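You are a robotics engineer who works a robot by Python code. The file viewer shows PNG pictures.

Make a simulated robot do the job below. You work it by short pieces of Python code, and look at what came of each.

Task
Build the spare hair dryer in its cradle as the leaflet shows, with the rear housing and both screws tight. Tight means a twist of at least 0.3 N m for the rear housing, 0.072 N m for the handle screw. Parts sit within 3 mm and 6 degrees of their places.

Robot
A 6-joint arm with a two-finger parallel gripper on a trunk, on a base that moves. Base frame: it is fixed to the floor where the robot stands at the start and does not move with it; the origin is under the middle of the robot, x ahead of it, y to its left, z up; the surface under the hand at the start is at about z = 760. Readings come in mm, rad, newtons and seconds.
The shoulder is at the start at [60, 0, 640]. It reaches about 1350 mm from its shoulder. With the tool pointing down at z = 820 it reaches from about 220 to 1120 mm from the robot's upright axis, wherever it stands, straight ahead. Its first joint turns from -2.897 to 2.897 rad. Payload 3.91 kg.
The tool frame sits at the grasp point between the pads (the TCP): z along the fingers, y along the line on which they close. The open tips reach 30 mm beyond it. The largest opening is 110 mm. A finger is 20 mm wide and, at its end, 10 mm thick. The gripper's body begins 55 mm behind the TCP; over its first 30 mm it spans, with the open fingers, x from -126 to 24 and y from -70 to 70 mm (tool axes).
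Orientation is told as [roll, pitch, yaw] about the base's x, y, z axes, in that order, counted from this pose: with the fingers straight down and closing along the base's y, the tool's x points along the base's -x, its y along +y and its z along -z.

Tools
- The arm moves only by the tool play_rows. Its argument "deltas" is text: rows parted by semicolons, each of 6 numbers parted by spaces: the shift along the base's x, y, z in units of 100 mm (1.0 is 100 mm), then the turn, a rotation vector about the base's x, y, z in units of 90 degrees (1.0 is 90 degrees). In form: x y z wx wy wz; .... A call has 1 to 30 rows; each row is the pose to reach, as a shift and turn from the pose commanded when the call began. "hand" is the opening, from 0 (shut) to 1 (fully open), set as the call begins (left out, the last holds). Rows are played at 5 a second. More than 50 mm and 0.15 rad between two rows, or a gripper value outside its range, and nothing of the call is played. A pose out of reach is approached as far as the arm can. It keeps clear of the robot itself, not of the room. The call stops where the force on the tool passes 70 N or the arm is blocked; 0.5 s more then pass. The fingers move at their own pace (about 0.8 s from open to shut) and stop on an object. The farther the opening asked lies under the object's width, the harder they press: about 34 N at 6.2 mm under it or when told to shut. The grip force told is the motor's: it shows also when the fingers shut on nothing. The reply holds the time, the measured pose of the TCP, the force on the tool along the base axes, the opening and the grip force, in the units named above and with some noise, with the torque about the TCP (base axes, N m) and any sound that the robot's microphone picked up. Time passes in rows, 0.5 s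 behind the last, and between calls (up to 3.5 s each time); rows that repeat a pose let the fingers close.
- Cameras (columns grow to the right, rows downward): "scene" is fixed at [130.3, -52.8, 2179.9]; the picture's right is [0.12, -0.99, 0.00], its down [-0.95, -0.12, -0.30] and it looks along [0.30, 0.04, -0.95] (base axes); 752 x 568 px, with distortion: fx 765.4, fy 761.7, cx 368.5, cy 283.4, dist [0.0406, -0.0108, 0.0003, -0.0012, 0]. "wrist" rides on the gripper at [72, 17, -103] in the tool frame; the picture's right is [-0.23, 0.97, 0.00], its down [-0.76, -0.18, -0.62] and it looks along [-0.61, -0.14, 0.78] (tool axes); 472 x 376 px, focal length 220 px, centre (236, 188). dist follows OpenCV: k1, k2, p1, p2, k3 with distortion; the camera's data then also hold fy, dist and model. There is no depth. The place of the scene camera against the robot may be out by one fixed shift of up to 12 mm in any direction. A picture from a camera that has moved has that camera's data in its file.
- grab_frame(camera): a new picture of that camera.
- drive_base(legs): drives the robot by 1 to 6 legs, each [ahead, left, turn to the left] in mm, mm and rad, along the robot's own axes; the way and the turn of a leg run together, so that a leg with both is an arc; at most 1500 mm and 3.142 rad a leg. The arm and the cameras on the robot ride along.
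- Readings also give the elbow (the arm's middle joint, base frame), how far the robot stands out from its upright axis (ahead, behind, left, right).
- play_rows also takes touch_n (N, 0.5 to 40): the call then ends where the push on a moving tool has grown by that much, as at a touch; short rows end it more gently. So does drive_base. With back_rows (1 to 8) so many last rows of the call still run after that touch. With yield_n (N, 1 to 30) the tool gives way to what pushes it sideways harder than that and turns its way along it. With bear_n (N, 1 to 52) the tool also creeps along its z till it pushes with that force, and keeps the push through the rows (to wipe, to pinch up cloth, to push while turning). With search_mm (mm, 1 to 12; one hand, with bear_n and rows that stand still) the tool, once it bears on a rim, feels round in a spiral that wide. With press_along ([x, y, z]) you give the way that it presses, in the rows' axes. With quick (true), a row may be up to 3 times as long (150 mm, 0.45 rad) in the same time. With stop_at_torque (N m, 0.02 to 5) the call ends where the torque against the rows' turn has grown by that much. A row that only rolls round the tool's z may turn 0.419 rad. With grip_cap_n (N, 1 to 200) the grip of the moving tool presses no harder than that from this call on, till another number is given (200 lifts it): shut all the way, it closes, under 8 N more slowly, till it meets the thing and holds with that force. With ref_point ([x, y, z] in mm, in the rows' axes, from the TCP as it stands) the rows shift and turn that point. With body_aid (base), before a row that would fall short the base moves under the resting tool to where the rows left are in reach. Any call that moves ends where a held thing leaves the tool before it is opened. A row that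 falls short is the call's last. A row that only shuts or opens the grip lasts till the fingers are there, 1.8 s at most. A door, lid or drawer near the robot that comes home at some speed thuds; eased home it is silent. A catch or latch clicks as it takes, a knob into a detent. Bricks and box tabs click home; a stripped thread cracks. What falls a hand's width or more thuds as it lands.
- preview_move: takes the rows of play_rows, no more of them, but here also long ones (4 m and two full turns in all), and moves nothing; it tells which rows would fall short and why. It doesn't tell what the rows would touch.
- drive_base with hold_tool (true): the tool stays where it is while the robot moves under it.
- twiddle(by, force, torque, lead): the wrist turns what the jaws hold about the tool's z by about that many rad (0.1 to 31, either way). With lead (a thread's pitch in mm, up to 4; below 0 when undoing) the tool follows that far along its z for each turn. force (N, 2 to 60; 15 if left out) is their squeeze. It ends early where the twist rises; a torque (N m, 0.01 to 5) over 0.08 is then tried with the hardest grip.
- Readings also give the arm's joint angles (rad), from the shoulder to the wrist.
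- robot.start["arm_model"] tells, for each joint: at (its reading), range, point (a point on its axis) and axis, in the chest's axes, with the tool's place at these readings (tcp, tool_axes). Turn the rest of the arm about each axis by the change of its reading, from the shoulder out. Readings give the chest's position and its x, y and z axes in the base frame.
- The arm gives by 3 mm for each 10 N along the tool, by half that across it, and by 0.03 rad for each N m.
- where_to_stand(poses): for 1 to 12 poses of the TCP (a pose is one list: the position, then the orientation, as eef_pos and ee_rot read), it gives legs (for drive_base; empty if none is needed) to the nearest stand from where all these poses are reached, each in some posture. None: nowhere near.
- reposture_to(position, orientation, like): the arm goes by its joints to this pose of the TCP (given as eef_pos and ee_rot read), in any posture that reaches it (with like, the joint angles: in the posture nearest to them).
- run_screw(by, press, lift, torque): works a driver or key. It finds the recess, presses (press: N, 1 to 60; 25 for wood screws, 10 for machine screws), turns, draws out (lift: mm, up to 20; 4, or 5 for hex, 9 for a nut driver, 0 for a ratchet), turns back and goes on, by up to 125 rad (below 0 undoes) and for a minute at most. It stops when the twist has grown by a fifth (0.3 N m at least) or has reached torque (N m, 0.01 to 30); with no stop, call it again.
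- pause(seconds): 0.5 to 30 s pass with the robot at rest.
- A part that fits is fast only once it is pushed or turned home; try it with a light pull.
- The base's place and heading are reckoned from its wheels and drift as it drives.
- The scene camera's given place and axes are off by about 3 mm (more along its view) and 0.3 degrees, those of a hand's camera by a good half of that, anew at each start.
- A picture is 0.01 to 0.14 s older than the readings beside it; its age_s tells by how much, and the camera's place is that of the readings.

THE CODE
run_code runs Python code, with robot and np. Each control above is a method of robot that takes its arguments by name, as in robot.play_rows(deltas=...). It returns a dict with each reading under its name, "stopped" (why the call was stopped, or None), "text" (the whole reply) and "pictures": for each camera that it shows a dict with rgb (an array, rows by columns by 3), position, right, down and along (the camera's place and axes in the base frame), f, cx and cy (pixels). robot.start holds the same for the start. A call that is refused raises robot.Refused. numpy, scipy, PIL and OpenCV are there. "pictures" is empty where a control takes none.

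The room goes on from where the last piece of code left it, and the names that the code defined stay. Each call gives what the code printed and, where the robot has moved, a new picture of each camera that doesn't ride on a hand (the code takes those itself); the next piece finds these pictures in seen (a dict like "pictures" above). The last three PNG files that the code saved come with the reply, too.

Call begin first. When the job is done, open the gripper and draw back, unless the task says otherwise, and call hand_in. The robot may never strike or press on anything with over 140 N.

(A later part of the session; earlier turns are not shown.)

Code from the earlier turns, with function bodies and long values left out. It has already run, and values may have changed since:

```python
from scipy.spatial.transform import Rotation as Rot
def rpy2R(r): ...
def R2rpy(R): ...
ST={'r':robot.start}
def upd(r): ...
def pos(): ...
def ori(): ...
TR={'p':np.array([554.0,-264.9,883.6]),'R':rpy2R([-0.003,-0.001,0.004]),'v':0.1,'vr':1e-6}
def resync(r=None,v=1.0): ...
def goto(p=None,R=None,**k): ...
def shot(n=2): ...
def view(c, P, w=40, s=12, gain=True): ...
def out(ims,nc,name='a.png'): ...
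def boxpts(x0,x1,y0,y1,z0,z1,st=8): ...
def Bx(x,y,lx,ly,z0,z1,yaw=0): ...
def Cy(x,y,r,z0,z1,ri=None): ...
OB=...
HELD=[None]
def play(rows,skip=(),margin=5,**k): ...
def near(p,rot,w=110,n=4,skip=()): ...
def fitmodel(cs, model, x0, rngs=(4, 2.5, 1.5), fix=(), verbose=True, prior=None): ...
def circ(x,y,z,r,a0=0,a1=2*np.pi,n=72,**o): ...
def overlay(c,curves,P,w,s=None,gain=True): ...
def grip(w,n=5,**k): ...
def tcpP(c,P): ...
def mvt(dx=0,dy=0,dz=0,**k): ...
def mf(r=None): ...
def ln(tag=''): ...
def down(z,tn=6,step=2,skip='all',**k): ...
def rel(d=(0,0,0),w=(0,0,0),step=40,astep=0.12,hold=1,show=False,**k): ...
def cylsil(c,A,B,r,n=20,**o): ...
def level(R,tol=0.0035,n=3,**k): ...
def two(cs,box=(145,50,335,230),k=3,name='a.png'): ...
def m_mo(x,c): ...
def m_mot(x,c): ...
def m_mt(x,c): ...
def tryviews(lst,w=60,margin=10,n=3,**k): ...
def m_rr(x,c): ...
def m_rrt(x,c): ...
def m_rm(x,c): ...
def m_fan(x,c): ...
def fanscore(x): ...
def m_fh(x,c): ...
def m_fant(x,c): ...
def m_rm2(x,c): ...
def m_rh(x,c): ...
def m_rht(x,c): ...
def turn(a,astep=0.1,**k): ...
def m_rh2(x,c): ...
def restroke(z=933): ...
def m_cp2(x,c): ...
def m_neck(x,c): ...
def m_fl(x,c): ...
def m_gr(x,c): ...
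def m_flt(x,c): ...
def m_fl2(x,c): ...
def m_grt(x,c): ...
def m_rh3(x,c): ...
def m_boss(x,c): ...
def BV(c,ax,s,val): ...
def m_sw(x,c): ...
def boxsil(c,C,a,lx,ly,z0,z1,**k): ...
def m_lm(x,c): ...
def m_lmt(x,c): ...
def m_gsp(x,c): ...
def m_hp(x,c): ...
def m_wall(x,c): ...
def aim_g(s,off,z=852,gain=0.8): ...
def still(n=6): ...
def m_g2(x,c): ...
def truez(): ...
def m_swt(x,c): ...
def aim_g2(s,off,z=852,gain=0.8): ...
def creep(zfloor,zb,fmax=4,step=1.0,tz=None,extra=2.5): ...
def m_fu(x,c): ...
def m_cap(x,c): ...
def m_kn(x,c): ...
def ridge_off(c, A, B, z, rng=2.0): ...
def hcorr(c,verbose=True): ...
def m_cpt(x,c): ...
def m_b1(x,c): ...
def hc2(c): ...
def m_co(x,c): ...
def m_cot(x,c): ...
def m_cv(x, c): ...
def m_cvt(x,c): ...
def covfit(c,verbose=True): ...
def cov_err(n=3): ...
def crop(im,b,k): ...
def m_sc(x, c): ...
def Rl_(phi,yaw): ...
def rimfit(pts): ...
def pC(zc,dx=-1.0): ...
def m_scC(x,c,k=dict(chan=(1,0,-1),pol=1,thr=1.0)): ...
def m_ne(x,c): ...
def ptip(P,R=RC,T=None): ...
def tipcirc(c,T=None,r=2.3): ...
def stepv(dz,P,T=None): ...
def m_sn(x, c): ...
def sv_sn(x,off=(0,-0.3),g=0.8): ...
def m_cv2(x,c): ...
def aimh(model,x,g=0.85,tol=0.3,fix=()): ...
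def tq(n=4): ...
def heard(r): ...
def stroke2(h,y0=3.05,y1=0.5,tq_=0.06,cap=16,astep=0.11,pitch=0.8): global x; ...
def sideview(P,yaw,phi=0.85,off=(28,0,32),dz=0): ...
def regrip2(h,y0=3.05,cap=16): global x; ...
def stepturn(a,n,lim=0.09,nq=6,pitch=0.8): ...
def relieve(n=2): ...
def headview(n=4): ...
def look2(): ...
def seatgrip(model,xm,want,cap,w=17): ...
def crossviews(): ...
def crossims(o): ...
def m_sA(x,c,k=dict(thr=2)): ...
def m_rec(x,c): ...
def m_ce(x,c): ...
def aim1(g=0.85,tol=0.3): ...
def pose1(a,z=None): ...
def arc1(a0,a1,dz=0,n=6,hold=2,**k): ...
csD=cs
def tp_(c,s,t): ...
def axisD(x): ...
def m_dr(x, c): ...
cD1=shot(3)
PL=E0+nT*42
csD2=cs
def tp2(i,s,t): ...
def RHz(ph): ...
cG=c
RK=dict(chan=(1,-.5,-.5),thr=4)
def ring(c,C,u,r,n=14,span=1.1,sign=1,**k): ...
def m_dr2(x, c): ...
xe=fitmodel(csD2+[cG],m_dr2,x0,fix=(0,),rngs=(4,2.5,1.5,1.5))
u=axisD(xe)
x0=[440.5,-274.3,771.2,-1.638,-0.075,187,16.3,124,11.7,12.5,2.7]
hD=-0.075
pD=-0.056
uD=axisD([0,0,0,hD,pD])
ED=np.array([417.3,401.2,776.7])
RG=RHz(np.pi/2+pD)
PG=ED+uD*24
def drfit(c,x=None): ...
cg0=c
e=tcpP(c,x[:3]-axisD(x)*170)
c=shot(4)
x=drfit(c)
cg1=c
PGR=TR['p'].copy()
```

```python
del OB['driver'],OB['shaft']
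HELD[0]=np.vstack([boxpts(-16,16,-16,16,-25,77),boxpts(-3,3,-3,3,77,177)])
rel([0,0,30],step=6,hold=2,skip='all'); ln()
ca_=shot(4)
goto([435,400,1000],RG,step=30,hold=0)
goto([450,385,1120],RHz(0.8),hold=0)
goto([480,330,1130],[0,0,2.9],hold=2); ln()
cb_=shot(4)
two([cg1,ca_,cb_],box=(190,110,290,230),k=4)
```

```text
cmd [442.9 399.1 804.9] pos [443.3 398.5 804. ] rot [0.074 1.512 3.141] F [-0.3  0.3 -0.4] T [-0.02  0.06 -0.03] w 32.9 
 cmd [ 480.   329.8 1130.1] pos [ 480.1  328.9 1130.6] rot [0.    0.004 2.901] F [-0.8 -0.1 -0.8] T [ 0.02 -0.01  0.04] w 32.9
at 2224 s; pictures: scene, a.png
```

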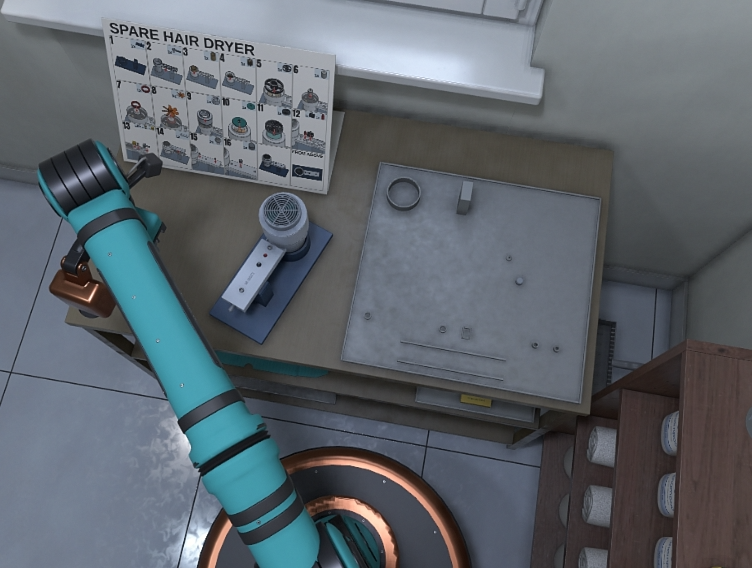

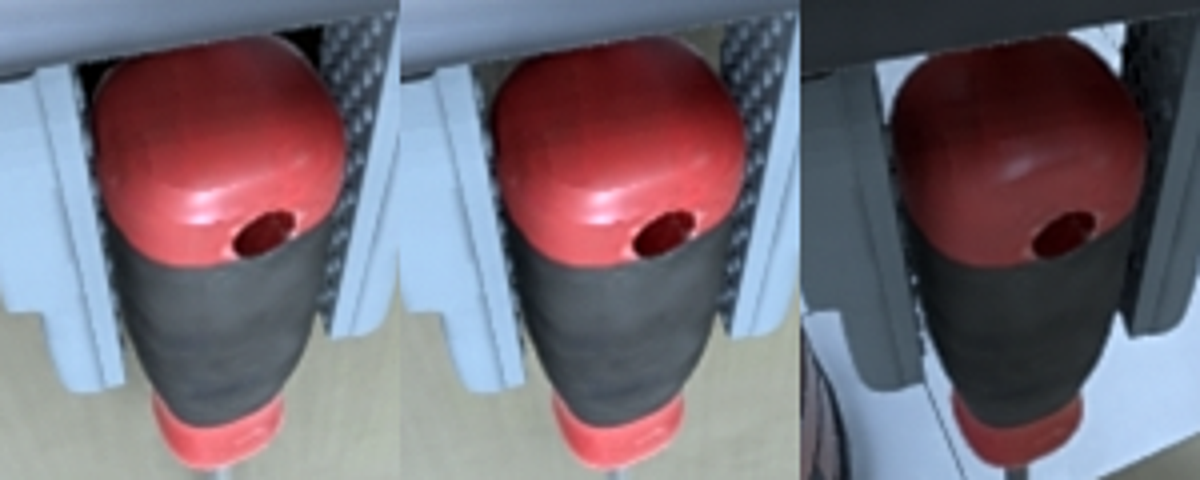

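```python
TIPD=np.array([1.0,-0.4,177.])
S2=np.array([503.5,219.8,873.8])
def hov(S,yaw,h):
    R=rpy2R([0,0,yaw]); return S+[0,0,h]-R@TIPD,R
goto(*hov(S2,2.72,60),hold=0)
goto(*hov(S2,2.72,5),step=10,hold=2,margin=2); level([0,0,2.72]); ln()
v=[shot(6)]
goto(*hov(S2,1.15,5),hold=2,margin=2); level([0,0,1.15]); ln()
v.append(shot(6))
out([overlay(c,[circ(*S2,4.3,n=12),c['tp']+c['tR']@TIPD],S2+[0,0,5],40) for c in v]+[view(c,S2+[0,0,5],40,12) for c in v],2)
```

```text
cmd [ 502.4  219.8 1055.8] pos [ 502.3  219.4 1055.8] rot [ 0.002 -0.002  2.72 ] F [-0.   0.2 -1.1] T [-0.04  0.02  0.04] w 32.9 
 cmd [ 503.7  220.9 1055.8] pos [ 504.3  221.1 1056.1] rot [0.    0.003 1.151] F [ 0.  -0.1 -0.8] T [0.02 0.   0.02] w 32.9
at 2231 s; pictures: scene, a.png
```

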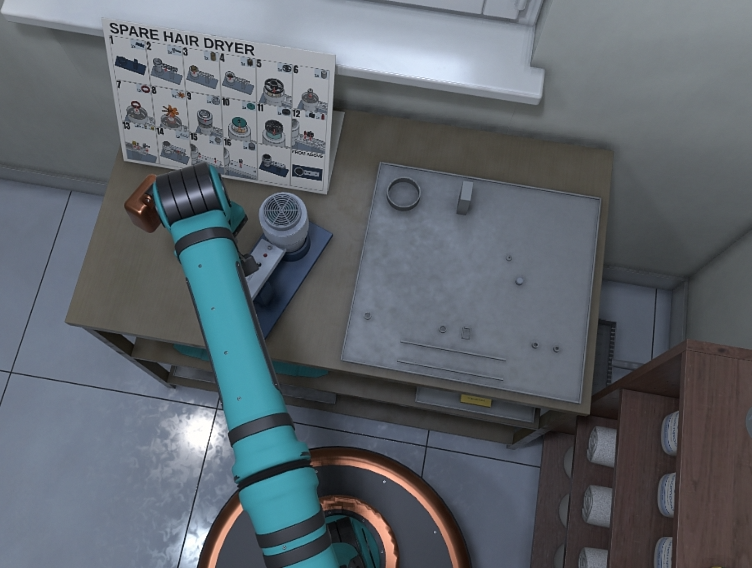

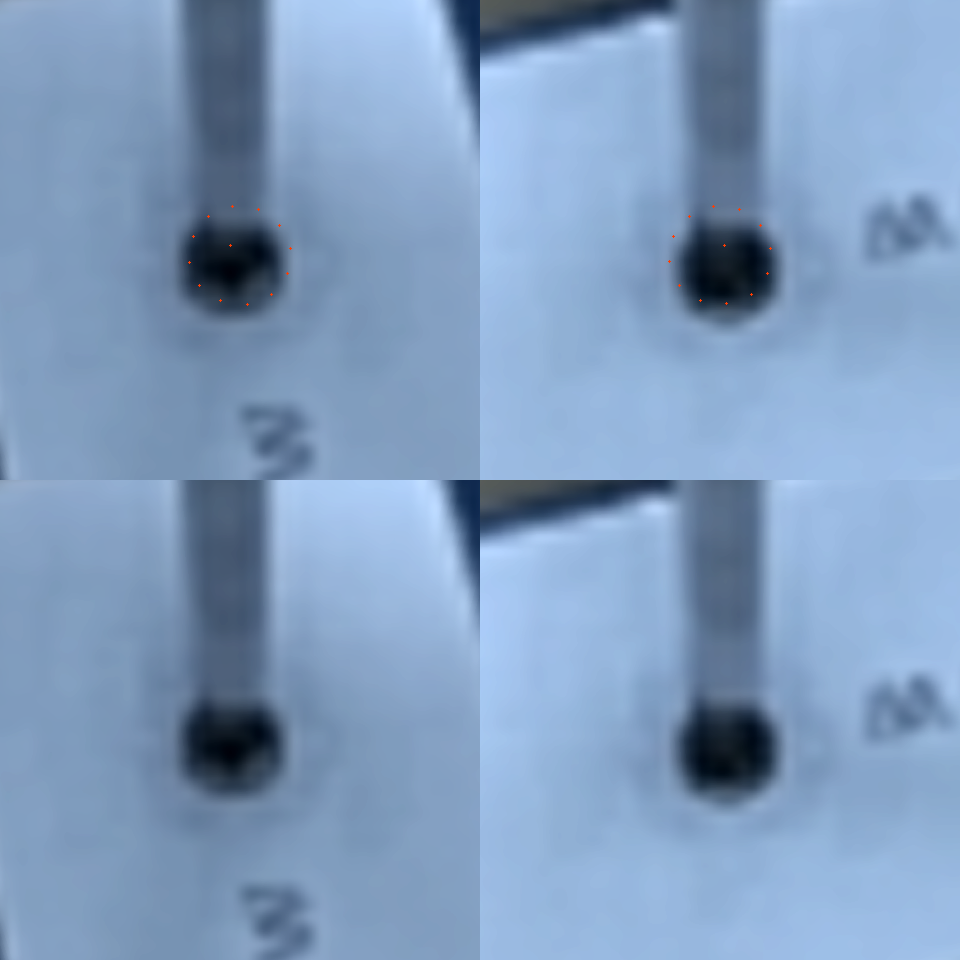

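```python
r=upd(robot.run_screw(by=4,press=10,lift=4,torque=0.11)); resync(); print(r['text'])
c=shot(4)
out([overlay(c,[circ(*S2,4.3,n=12),c['tp']+c['tR']@TIPD],S2+[0,0,5],40),view(c,S2+[0,0,5],160,3)],2)
print('tip',pos()+ori()@TIPD)
```

```text
time_s: 2250.5
eef_pos: [502.1, 220.5, 1048.2]
ee_rot: [-0.003, -0.005, 0.419]
wrist_force: [1.3, -0.2, 2.1]
torque: [-0.03, 0.0, -0.01]
grip_width: 32.9
gripper_force: 32.8
joint angles: [-0.464, -0.176, 0.0, 1.789, -0.005, 1.52, 0.045]
elbow: [10.5, -25.4, 1232.0]
robot x, y, heading: [-2.4, -2.6, 0.0]
stands out: [630.0, 305.0, 308.0, 305.0]
chest position: [61.3, 0.5, 638.2]
chest axes: [[1.0, 0.0, -0.002], [0.0, 1.0, -0.0005], [0.002, 0.0005, 1.0]]
stops so far: 2, the hardest at 98 N
turned: 0.052
stopped: the twist has grown
tip [502.374 219.603 871.199]
at 2251 s; pictures: scene, a.png
```

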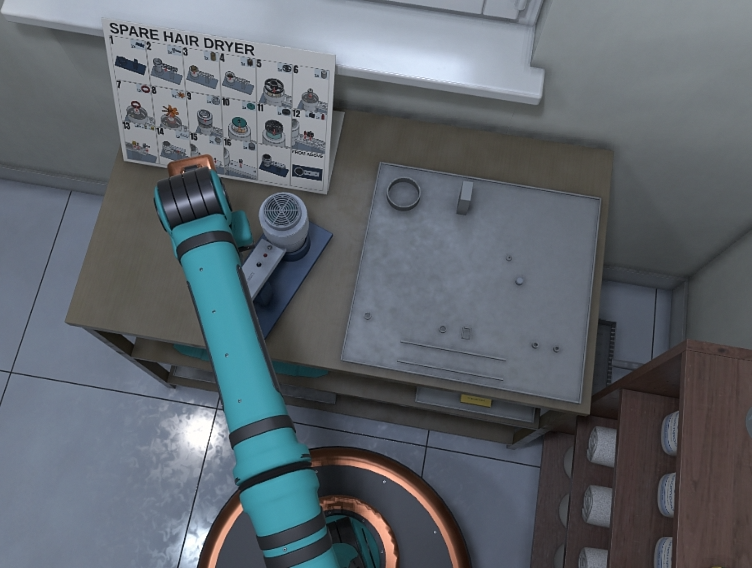

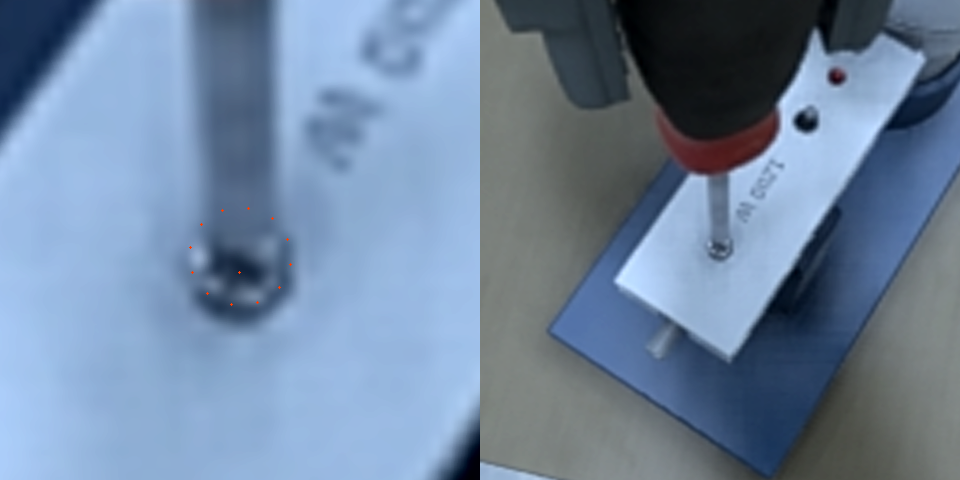

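```python
rel([0,0,-2.2],hold=2,skip='all',free=False)
F0,T0=tq(10); print('base',F0.round(2),T0.round(3))
def tstep(a,nq=8):
    R=TR['R']; w=R[:,2]*a; tip=R@TIPD
    d=tip-Rot.from_rotvec(w).as_matrix()@tip
    r=rel(d,w,astep=0.01,hold=1,skip='all',free=False); h=heard(r); F,T=tq(nq)
    Tt=T-np.cross(TR['R']@TIPD/1000,F)
    print('yaw cmd %.3f read %.3f z %.1f'%(R2rpy(TR['R'])[2],ST['r']['ee_rot'][2],pos()[2]),'F',F.round(1),'T',T.round(3),'about bit %.3f'%Tt[2],h); return Tt[2]
for i in range(10):
    t=tstep(0.015)
    if t>0.085: break
```

```text
base [-0.02  0.46  5.55] [0.06  0.024 0.005]
yaw cmd 0.404 read 0.415 z 1048.8 F [0.1 0.6 3.4] T [ 0.065 -0.008  0.024] about bit 0.024 []
yaw cmd 0.389 read 0.398 z 1048.8 F [-0.   0.1  5.7] T [ 0.032 -0.002  0.003] about bit 0.003 []
yaw cmd 0.374 read 0.386 z 1048.8 F [ 0.1 -0.2  5.6] T [-0.029 -0.011  0.019] about bit 0.019 []
yaw cmd 0.359 read 0.366 z 1047.8 F [ 0.1 -0.2  5.9] T [-0.024 -0.021  0.019] about bit 0.019 []
yaw cmd 0.344 read 0.353 z 1047.8 F [ 0.1 -0.2  5.9] T [-0.036 -0.005  0.004] about bit 0.004 []
yaw cmd 0.329 read 0.340 z 1046.8 F [ 0.1 -0.1  5.8] T [-0.048 -0.031  0.014] about bit 0.014 []
yaw cmd 0.314 read 0.322 z 1046.8 F [ 0.1 -0.2  5.8] T [-0.055 -0.022  0.035] about bit 0.035 []
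yaw cmd 0.299 read 0.312 z 1049.7 F [-0.   0.5  5.7] T [0.073 0.008 0.041] about bit 0.041 []
yaw cmd 0.284 read 0.296 z 1049.7 F [ 0.1 -0.3  5.7] T [-0.019 -0.02   0.114] about bit 0.114 []
at 2299 s; pictures: scene
```

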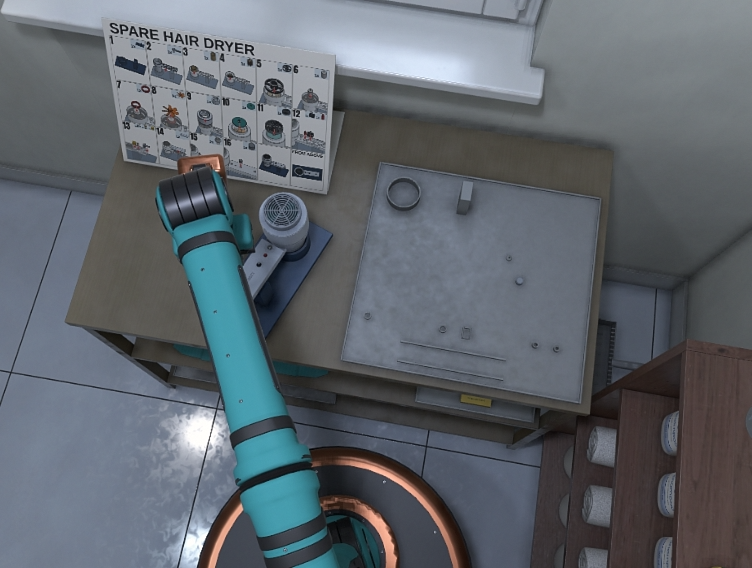

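```python
F,T=tq(14); print('held',F.round(2),T.round(3))
tstep(-0.05,nq=3)
rel([0,0,12],step=3,hold=1,skip='all',free=False); ln()
S1t=np.array([588.2,182.6,877.0])
goto(*hov(S2,0.35,25),hold=0,skip='all')
print(near(*hov(S1t,0.35,5),33,4))
goto(*hov(S1t,0.35,25),step=15,hold=0,margin=3)
goto(*hov(S1t,0.35,5),step=6,hold=2,margin=1.5,touch_n=5); level([0,0,0.35]); ln()
v=[shot(6)]
goto(*hov(S1t,-1.2,5),hold=2,margin=1.5); level([0,0,-1.2]); ln()
v.append(shot(6))
out([overlay(c,[circ(*S1t,4.3,n=12),c['tp']+c['tR']@TIPD],S1t+[0,0,5],40) for c in v]+[view(c,S1t+[0,0,5],40,12) for c in v],2)
```

```text
held [ 0.11 -0.13  5.71] [-0.04  -0.017  0.063]
yaw cmd 0.334 read 0.343 z 1047.5 F [ 0.  -0.2  5.7] T [-0.033 -0.023 -0.01 ] about bit -0.010 []
 cmd [ 502.2  220.4 1058. ] pos [ 503.2  220.1 1057.7] rot [-0.002 -0.006  0.343] F [-0.2  0.  -1.1] T [-0.03  0.01 -0.05] w 33.1 
[('screw1', 4.5, [3, -3, 177]), ('rearon', 7.5, [-3, -3, 143]), ('housing', 9.0, [-3, -3, 177]), ('coveron', 12.0, [-3, -3, 177])]
 cmd [ 588.8  183.3 1059.4] pos [ 590.9  183.3 1058.3] rot [ 0.003 -0.001  0.354] F [ 0.  -0.2 -1.1] T [0.01 0.   0.01] w 33.1 
 cmd [ 589.1  181.8 1058.9] pos [ 589.3  182.1 1058.2] rot [ 0.003  0.001 -1.2  ] F [ 0.1 -0.2 -0.7] T [-0.03  0.02 -0.01] w 33.1
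at 2321 s; pictures: scene, a.png
```

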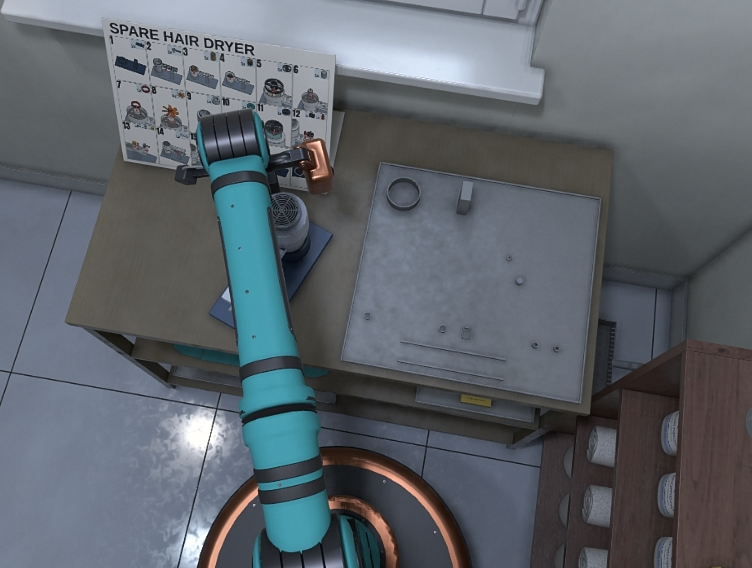

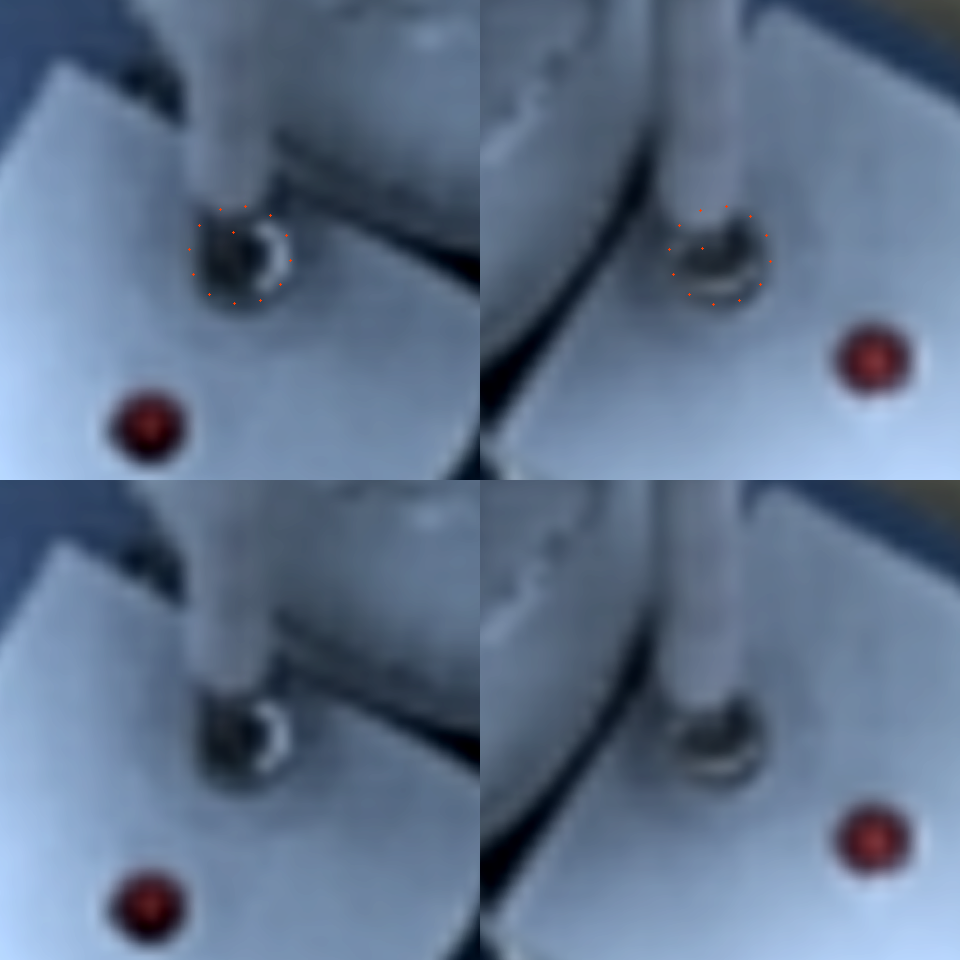

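```python
goto(*hov(S1t,0.35,5),hold=2,margin=1.5); level([0,0,0.35])
for i in range(3):
    c=shot(2); d=S1t+[0,0,5]-(c['tp']+c['tR']@TIPD); print(d.round(2))
    if np.linalg.norm(d[:2])<0.5: break
    rel([d[0]*0.8,d[1]*0.8,0],hold=2,skip='all',free=False)
c=shot(5); v=[c]
r=upd(robot.run_screw(by=30,press=10,lift=4,torque=0.11)); resync(); print(r['text'])
c=shot(5); v.append(c); print('tip',pos()+ori()@TIPD)
out([overlay(c,[circ(*S1t,4.3,n=12),c['tp']+c['tR']@TIPD],S1t+[0,0,5],40) for c in v],2)
```

```text
[ 0.48 -1.02  0.74]
[0.41 0.1  0.66]
time_s: 2384.7
eef_pos: [589.2, 181.7, 1054.2]
ee_rot: [-0.005, -0.008, -1.744]
wrist_force: [-0.4, -0.2, -1.4]
torque: [-0.01, 0.01, 0.01]
grip_width: 33.1
gripper_force: 32.2
joint angles: [-0.335, -0.061, 0.0, 1.667, -0.003, 1.539, 2.08]
elbow: [69.4, 3.6, 1235.3]
robot x, y, heading: [-2.4, -2.6, 0.0]
stands out: [649.0, 305.0, 305.0, 305.0]
chest position: [61.7, 0.6, 638.1]
chest axes: [[1.0, 0.0, -0.0027], [0.0, 1.0, -0.0006], [0.0027, 0.0006, 1.0]]
stops so far: 2, the hardest at 98 N
turned: 13.718
tip [587.863 181.512 877.202]
at 2385 s; pictures: scene, a.png
```

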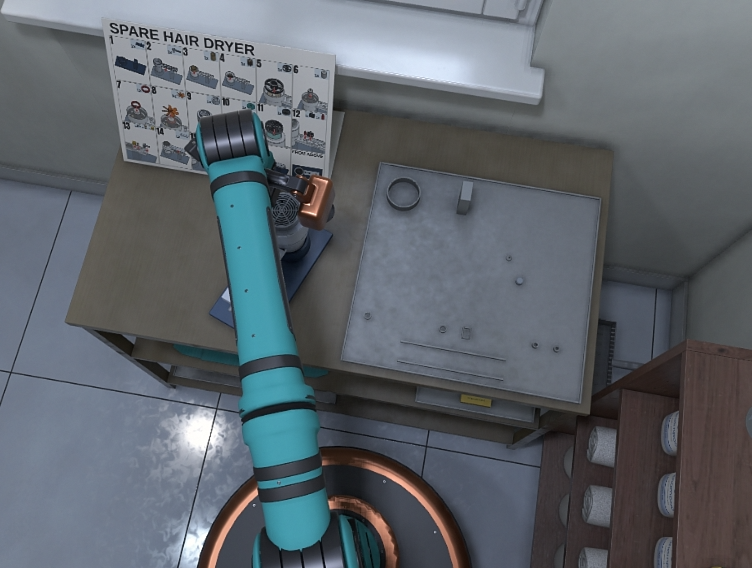

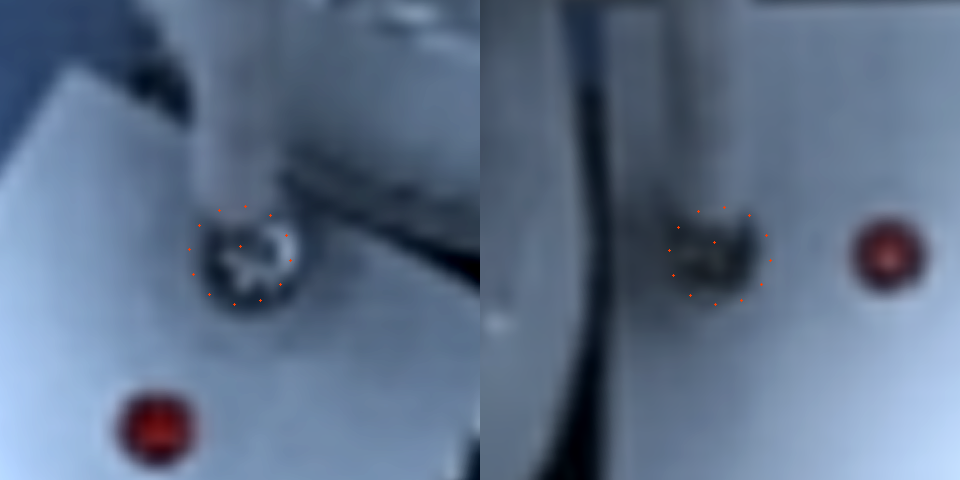

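```python
def setover(S,yaw,h=5):
    rel([0,0,4],hold=0,skip='all',free=False)
    goto(*hov(S,yaw,h),hold=2,skip='all'); level([0,0,yaw])
    for i in range(3):
        c=shot(2); d=S+[0,0,h]-(c['tp']+c['tR']@TIPD); print(d.round(2))
        if np.linalg.norm(d[:2])<0.6: break
        rel([d[0]*0.8,d[1]*0.8,0],hold=2,skip='all',free=False)
    return shot(5)
S1t=np.array([588.2,182.2,875.3])
v=[setover(S1t,0.35)]
r=upd(robot.run_screw(by=20,press=10,lift=4,torque=0.11)); resync(); print(r['text'])
c=shot(5); v.append(c); print('tip',pos()+ori()@TIPD)
out([overlay(c,[circ(*S1t,4.3,n=12),c['tp']+c['tR']@TIPD],S1t+[0,0,5],40) for c in v],2)
```

```text
[ 0.65 -0.17 -0.57]
[-0.64  0.56 -1.21]
[-0.16 -0.99 -0.84]
time_s: 2436.2
eef_pos: [589.7, 181.7, 1048.5]
ee_rot: [-0.002, -0.001, -1.019]
wrist_force: [0.6, -0.5, 1.4]
torque: [0.01, -0.06, 0.02]
grip_width: 33.1
gripper_force: 32.0
joint angles: [-0.333, -0.066, 0.0, 1.682, -0.002, 1.52, 1.353]
elbow: [69.0, 1.6, 1233.1]
robot x, y, heading: [-2.4, -2.6, 0.0]
stands out: [689.0, 305.0, 305.0, 305.0]
chest position: [61.6, 0.5, 638.1]
chest axes: [[1.0, 0.0, -0.0026], [0.0, 1.0, -0.0005], [0.0026, 0.0005, 1.0]]
stops so far: 2, the hardest at 98 N
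turned: 10.001
stopped: the twist has grown
tip [588.626 182.006 871.5  ]
at 2436 s; pictures: scene, a.png
```

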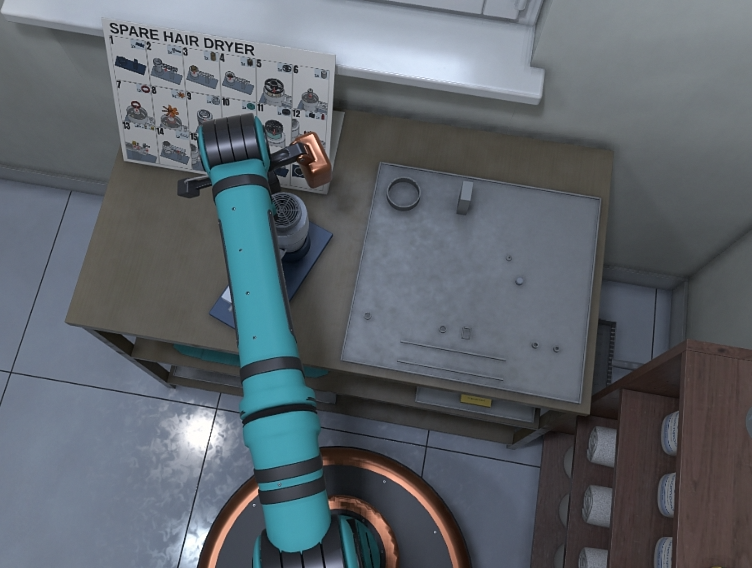

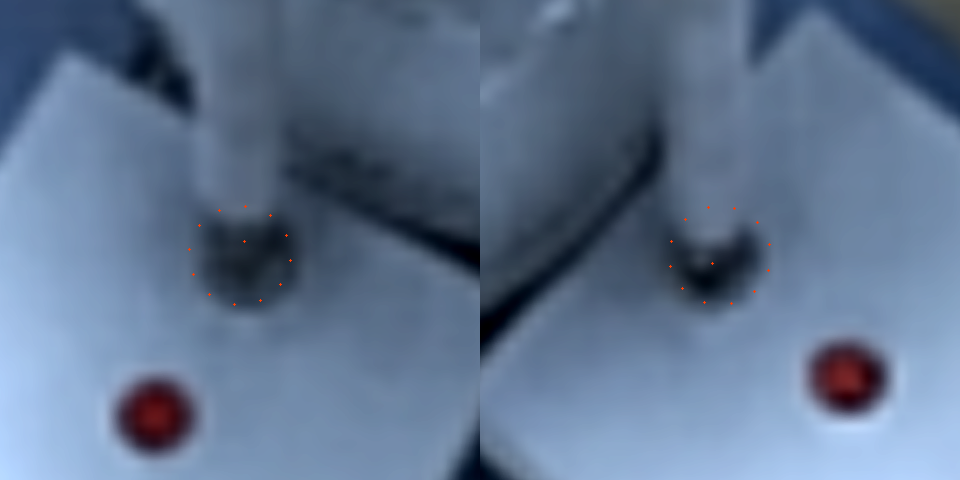

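```python
rel([0,0,-2.8],hold=2,skip='all',free=False)
F0,T0=tq(6); print('base',F0.round(2),T0.round(3))
def tstep(a,nq=6):
    R=TR['R']; w=R[:,2]*a; tip=R@TIPD
    d=tip-Rot.from_rotvec(w).as_matrix()@tip
    r=rel(d,w,astep=0.01,hold=1,skip='all',free=False); h=heard(r); Ts=[r['torque'][2]]; Fs=[]
    for i in range(nq):
        r=play([np.zeros(6)]*2,skip='all',free=False); Ts.append(r['torque'][2]); Fs.append(mf(r)); h+=heard(r)
    print('yaw cmd %.3f read %.3f'%(R2rpy(TR['R'])[2],ST['r']['ee_rot'][2]),'F',np.mean(Fs,0).round(1),'Tz',Ts,'mean %.3f'%np.mean(Ts),h); return np.mean(Ts)
for i in range(16):
    t=tstep(0.015,nq=4)
    if t>0.09: break
```

```text
base [ 0.07 -0.51  5.9 ] [-0.062  0.003 -0.008]
yaw cmd -1.034 read -1.028 F [-0.1 -0.1  8.4] Tz [0.06, 0.03, 0.03, 0.04, -0.02] mean 0.028 []
yaw cmd -1.049 read -1.045 F [ 0.  -0.1  8.6] Tz [0.04, 0.06, 0.01, 0.01, 0.05] mean 0.034 []
yaw cmd -1.064 read -1.059 F [ 0.5 -0.1  8.3] Tz [0.05, 0.07, 0.08, 0.05, 0.06] mean 0.062 []
yaw cmd -1.079 read -1.073 F [ 0.3 -0.2  5.9] Tz [0.1, 0.1, 0.09, 0.11, 0.07] mean 0.094 []
at 2451 s; pictures: scene
```

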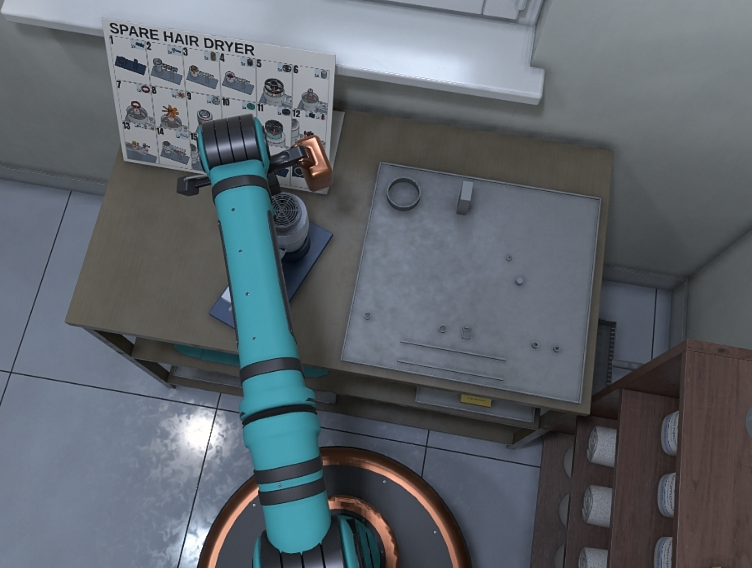

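```python
for i in range(3):
    t=tstep(0.012,nq=6)
    if t>0.108: break
```

```text
yaw cmd -1.091 read -1.087 F [ 0.1 -0.3  8.5] Tz [0.12, 0.13, 0.15, 0.14, 0.14, 0.08, 0.1] mean 0.123 []
at 2455 s; pictures: scene
```

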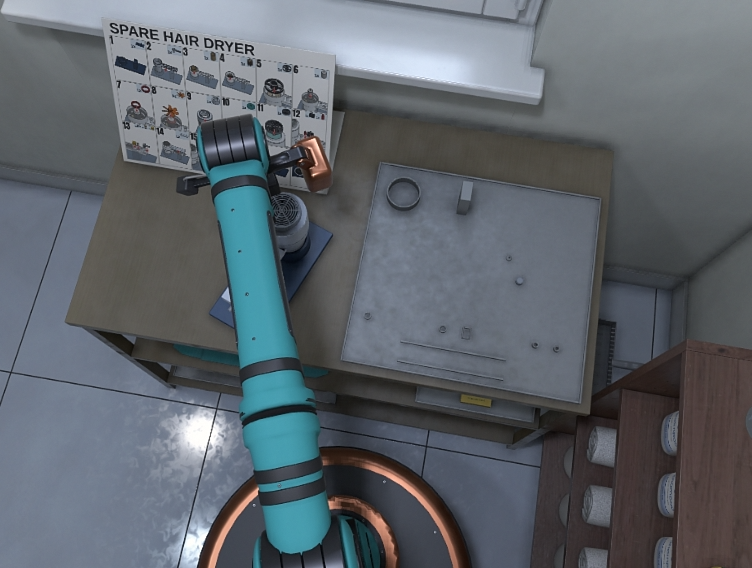

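```python
tstep(-0.05,nq=2)
rel([0,0,14],step=3,hold=1,skip='all',free=False); ln()
goto(*hov(S1t,0.36,25),hold=0,skip='all')
goto(*hov(S2,0.36,25),step=15,hold=0,margin=3)
S2=np.array([503.3,219.7,873.8])
goto(*hov(S2,0.36,4),step=6,hold=2,skip='all'); level([0,0,0.36])
for i in range(4):
    c=shot(2); d=S2+[0,0,4]-(c['tp']+c['tR']@TIPD); print(d.round(2))
    if np.linalg.norm(d[:2])<0.5: break
    rel([d[0]*0.7,d[1]*0.7,0],hold=2,skip='all',free=False)
for i in range(12):
    rel([0,0,-1],hold=1,skip='all',free=False); f=still(3); print('z cmd %.1f read %.1f'%(TR['p'][2],pos()[2]),f.round(1))
    if f[2]<-6: break
c=shot(4); out([overlay(c,[circ(*S2,4.3,n=12),c['tp']+c['tR']@TIPD],S2+[0,0,5],40)],1)
```

```text
yaw cmd -1.041 read -1.041 F [0.1 0.6 8.2] Tz [-0.04, -0.07, 0.0] mean -0.037 []
 cmd [ 589.7  181.7 1059.7] pos [ 588.6  182.7 1058. ] rot [ 0.004 -0.004 -1.039] F [-0.8  0.2 -0.6] T [ 0.01  0.02 -0.01] w 33.1 
[-0.56 -0.08 -0.18]
[-0.42 -0.05 -0.21]
z cmd 1054.2 read 1055.4 [-0.  -0.1  0.8]
z cmd 1053.2 read 1053.7 [-0.5  0.2  0.7]
z cmd 1052.2 read 1052.6 [0.2 0.1 1. ]
z cmd 1051.2 read 1051.6 [0.3 0.2 0.7]
z cmd 1050.2 read 1050.2 [-0.1  0.2  1.1]
z cmd 1049.2 read 1049.7 [ 0.2 -0.8 -0.9]
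z cmd 1048.2 read 1049.6 [ 0.6 -0.6 -1.1]
z cmd 1047.2 read 1048.5 [ 0.3 -1.  -1.2]
z cmd 1046.2 read 1048.4 [ 0.2 -0.9 -5.3]
z cmd 1045.2 read 1048.4 [ 0.2 -0.9 -7.9]
at 2480 s; pictures: scene, a.png
```

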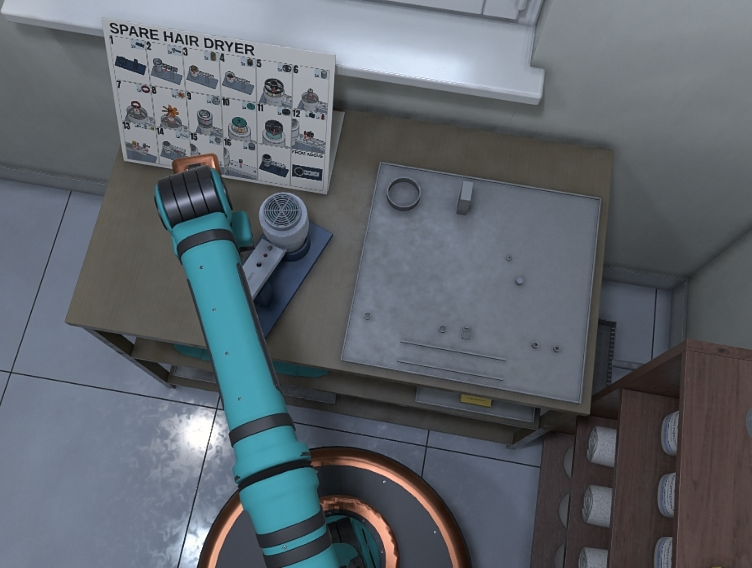

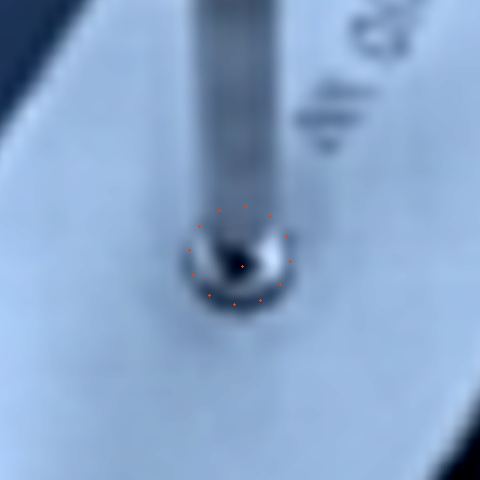

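```python
for i in range(14):
    t=tstep(0.012,nq=4)
    if t>0.10: break
```

```text
yaw cmd 0.347 read 0.351 F [ 0.4 -0.7  7.7] Tz [0.06, 0.0, 0.02, 0.01, 0.03] mean 0.024 []
yaw cmd 0.335 read 0.341 F [ 0.1 -0.2  7.8] Tz [0.06, 0.05, 0.05, 0.03, 0.04] mean 0.046 []
yaw cmd 0.323 read 0.328 F [ 0.3 -0.3  8. ] Tz [0.01, 0.06, 0.01, 0.08, 0.04] mean 0.040 []
yaw cmd 0.311 read 0.317 F [ 0.3 -0.4  8. ] Tz [0.05, 0.06, 0.03, 0.05, 0.04] mean 0.046 []
yaw cmd 0.299 read 0.309 F [ 0.4 -0.5  7.8] Tz [0.1, 0.11, 0.1, 0.12, 0.12] mean 0.110 []
at 2494 s; pictures: scene
```

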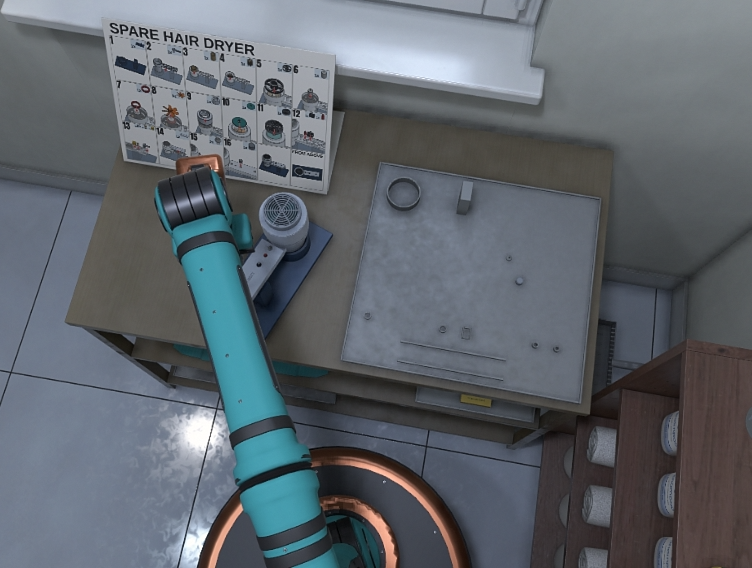

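```python
tstep(-0.02,nq=2)
rel([0,0,14],step=3,hold=0,skip='all',free=False)
rel([0,0,60],hold=0,skip='all')
OB['screw1']=Cy(588.3,182.2,4.6,869,874.3)
goto([480,330,1130],[0,0,1.6],hold=0)
goto([480,330,1130],[0,0,2.9],hold=0)
goto([450,385,1120],RHz(0.8),hold=0)
goto([438,400,1000],RG,hold=0)
goto(PGR+[0,0,40],RG,step=30,hold=0)
goto(PGR+[0,0,7],RG,step=8,hold=2,margin=2); level(RG); ln()
c=shot(4); two([cg1,c],box=(190,110,290,260),k=4)
for i in range(14):
    rel([0,0,-0.8],hold=1,skip='all',free=False); still(3); F=mf(); print('z %.1f read %.1f'%(TR['p'][2],pos()[2]),F.round(1),ST['r']['torque'])
    if F[2]>0.6: break
```

```text
yaw cmd 0.319 read 0.318 F [ 0.8 -0.2  5.4] Tz [-0.01, 0.01, 0.01] mean 0.003 []
Traceback (most recent call last):
  File "code221", line 10, in <module>
    goto(PGR+[0,0,7],RG,step=8,hold=2,margin=2); level(RG); ln()
    ~~~~^^^^^^^^^^^^^^^^^^^^^^^^^^^^^^^^^^^^^^^
  File "code16", line 32, in goto
    return rel(d,w,**k)
  File "code30", line 16, in rel
    r=play(rows,**k)
  File "code23", line 59, in play
    if bad: raise Stop('would collide: %s'%bad)
            ^^^^^^^^^^^^^^^^^^^^^^^^^^^^^^^^^^^
Stop: would collide: {'table': (np.float64(1.7), array([-16., -16.,  77.]), array([443., 399., 782.]))}
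at 2511 s; pictures: scene
```

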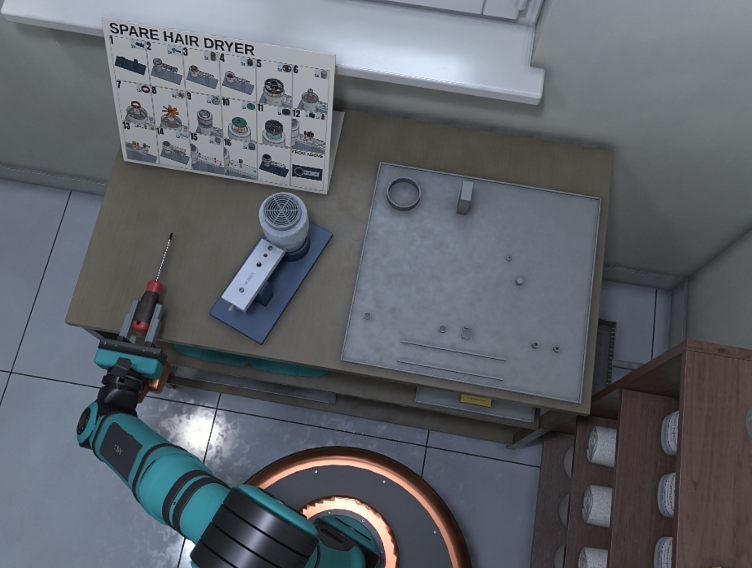

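```python
goto(PGR+[0,0,7],RG,step=6,hold=2,skip='all',touch_n=4); level(RG); ln()
c=shot(4); two([cg1,c],box=(190,110,290,260),k=4)
for i in range(14):
    rel([0,0,-0.8],hold=1,skip='all',free=False); still(3); F=mf(); print('z %.1f read %.1f'%(TR['p'][2],pos()[2]),F.round(1),ST['r']['torque'])
    if F[2]>0.6: break
```

```text
cmd [442.7 399.2 782. ] pos [443.9 400.9 781.7] rot [ 0.095  1.515 -3.118] F [-0.2 -0.2 -0.9] T [-0.02  0.06  0.04] w 33.0 
z 781.2 read 780.0 [-0.2 -0.1 -0.9] [0.0, 0.03, 0.0]
z 780.4 read 780.0 [ 0.1  0.  -0.9] [0.02, 0.07, 0.01]
z 779.6 read 779.0 [ 0.   0.2 -1. ] [-0.01, 0.07, 0.0]
z 778.8 read 777.0 [ 0.1  0.2 -0.8] [-0.02, 0.07, -0.01]
z 778.0 read 777.9 [ 0.  -0.2 -1. ] [-0.01, 0.04, 0.0]
z 777.2 read 777.0 [-0.2 -0.2 -1.3] [-0.02, 0.08, -0.04]
z 776.4 read 775.8 [ 0.4 -0.2 -1.2] [0.0, 0.04, 0.0]
z 775.6 read 775.8 [-0.1  0.2 -0.6] [0.0, 0.04, 0.01]
z 774.8 read 775.1 [-2.   0.3  5.1] [-0.05, -0.06, 0.0]
at 2526 s; pictures: scene, a.png
```

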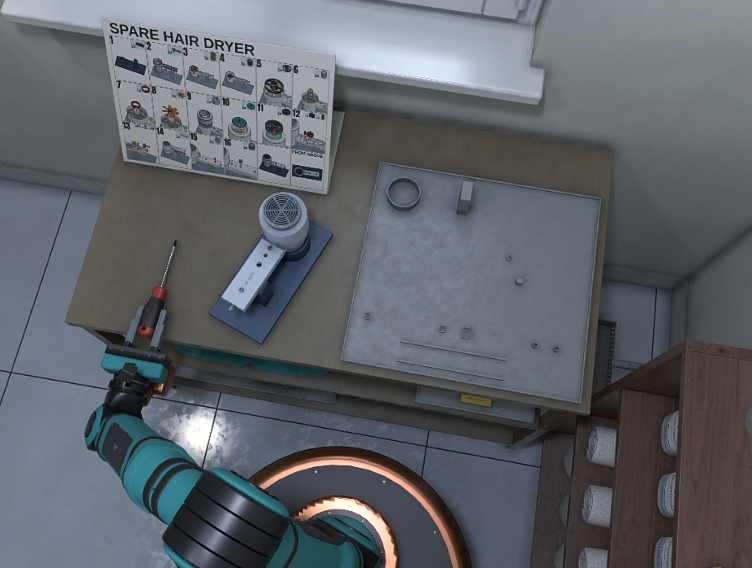

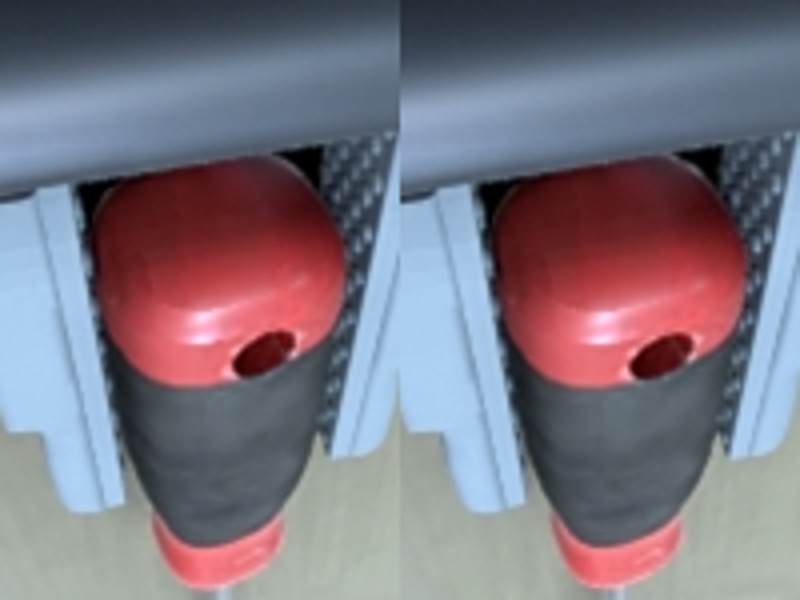

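```python
rel([0,0,0.5],hold=1,skip='all',free=False); ln()
grip(0,4,grip_cap_n=4); grip(46,6); ln(); HELD[0]=None
c0=shot(2)
rel(-uD*75+[0,0,1],step=8,hold=1,skip='all'); ln()
c1=shot(2)
pm=ED+uD*51; OB['driver']=Bx(pm[0],pm[1],104,34,760,793,hD); pm=ED+uD*151; OB['shaft']=Bx(pm[0],pm[1],104,6,760,776,hD)
goto([350,405,880],RG,step=25,hold=0)
goto([370,403,930],RHz(0.8),hold=0)
goto([400,402,950],RHz(0),hold=0)
goto([440,400,950],[0,0,1.52],hold=0)
cs=tryviews([([470,415,845],[0,0,1.52]),([560,410,840],[0,0,1.52]),([500,396,845],[0,0,hD])],margin=8,n=3)
xe2=fitmodel(cs,m_dr2,xe,fix=(5,6,7,8,9,10),rngs=(4,2.5,1.5))
out([overlay(c,m_dr2(xe2,c),xe2[:3]-uD*120,240) for c in cs],3)
```

```text
cmd [442.7 399.2 775.3] pos [442.1 398.3 775.1] rot [ 0.092  1.52  -3.119] F [0.6 1.1 5.6] T [-0.03 -0.09  0.04] w 33.0 
 cmd [442.7 399.2 775.3] pos [442.2 399.7 774.2] rot [ 0.123  1.518 -3.09 ] F [-0.1 -0.  -0.1] T [ 0.02 -0.02  0.02] w 46.7 
 cmd [367.6 405.  780.7] pos [366.5 405.5 781.1] rot [ 0.119  1.518 -3.093] F [ 0.  -0.1 -0.2] T [-0.04 -0.02  0.  ] w 46.7 
fit [619.375 386.558 763.865  -0.073  -0.068 187.915  16.799 126.798  12.341  12.983   2.678] n [54, 53, 39] mad [0.3, 0.29, 0.44]
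at 2546 s; pictures: scene, a.png
```

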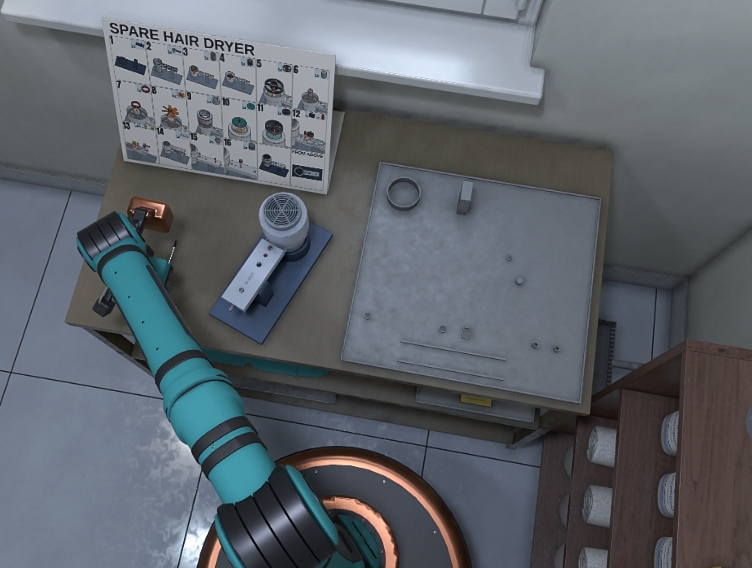

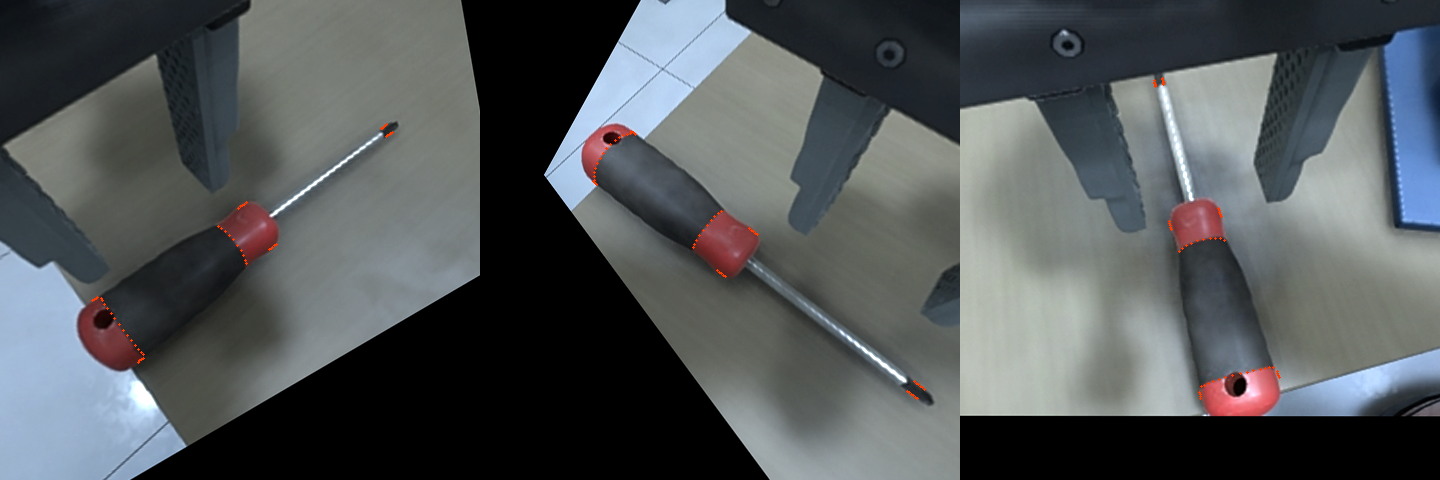

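```python
u=axisD(xe2); Pk=xe2[:3]-u*155; print(Pk,PL)
Rk=rpy2R([0,0,-0.06])
goto([Pk[0],Pk[1],835],Rk,hold=1); level(Rk)
down(796.8,tn=5,step=5); ln()
grip(0,10,grip_cap_n=12); grip(0,5,grip_cap_n=30); ln()
rel([0,0,20],step=4,hold=3,skip='all'); ln()
c=shot(3); two([cD1,c],box=(130,0,350,230),k=3)
del OB['driver'],OB['shaft']
HELD[0]=np.vstack([boxpts(-55,48,-16,16,6,37),boxpts(-156,-55,-3,3,24,35)])
```

```text
[465.152 397.871 774.465] [463.941 397.775 760.2  ]
 cmd [465.5 397.8 796.8] pos [465.9 397.3 796.6] rot [ 0.002  0.003 -0.058] F [ 0.   0.4 -0.2] T [ 0.04 -0.02  0.  ] w 46.7 
 cmd [465.5 397.8 796.8] pos [465.5 397.3 796.6] rot [ 0.002  0.003 -0.058] F [ 0.2 -0.6  1.1] T [ 0.08 -0.05 -0.01] w 32.9 
 cmd [465.2 397.7 816.8] pos [463.8 397.3 816.7] rot [ 0.     0.005 -0.056] F [-0.  -0.1 -0.9] T [-0.03  0.05 -0.02] w 32.9
at 2556 s; pictures: scene, a.png
```

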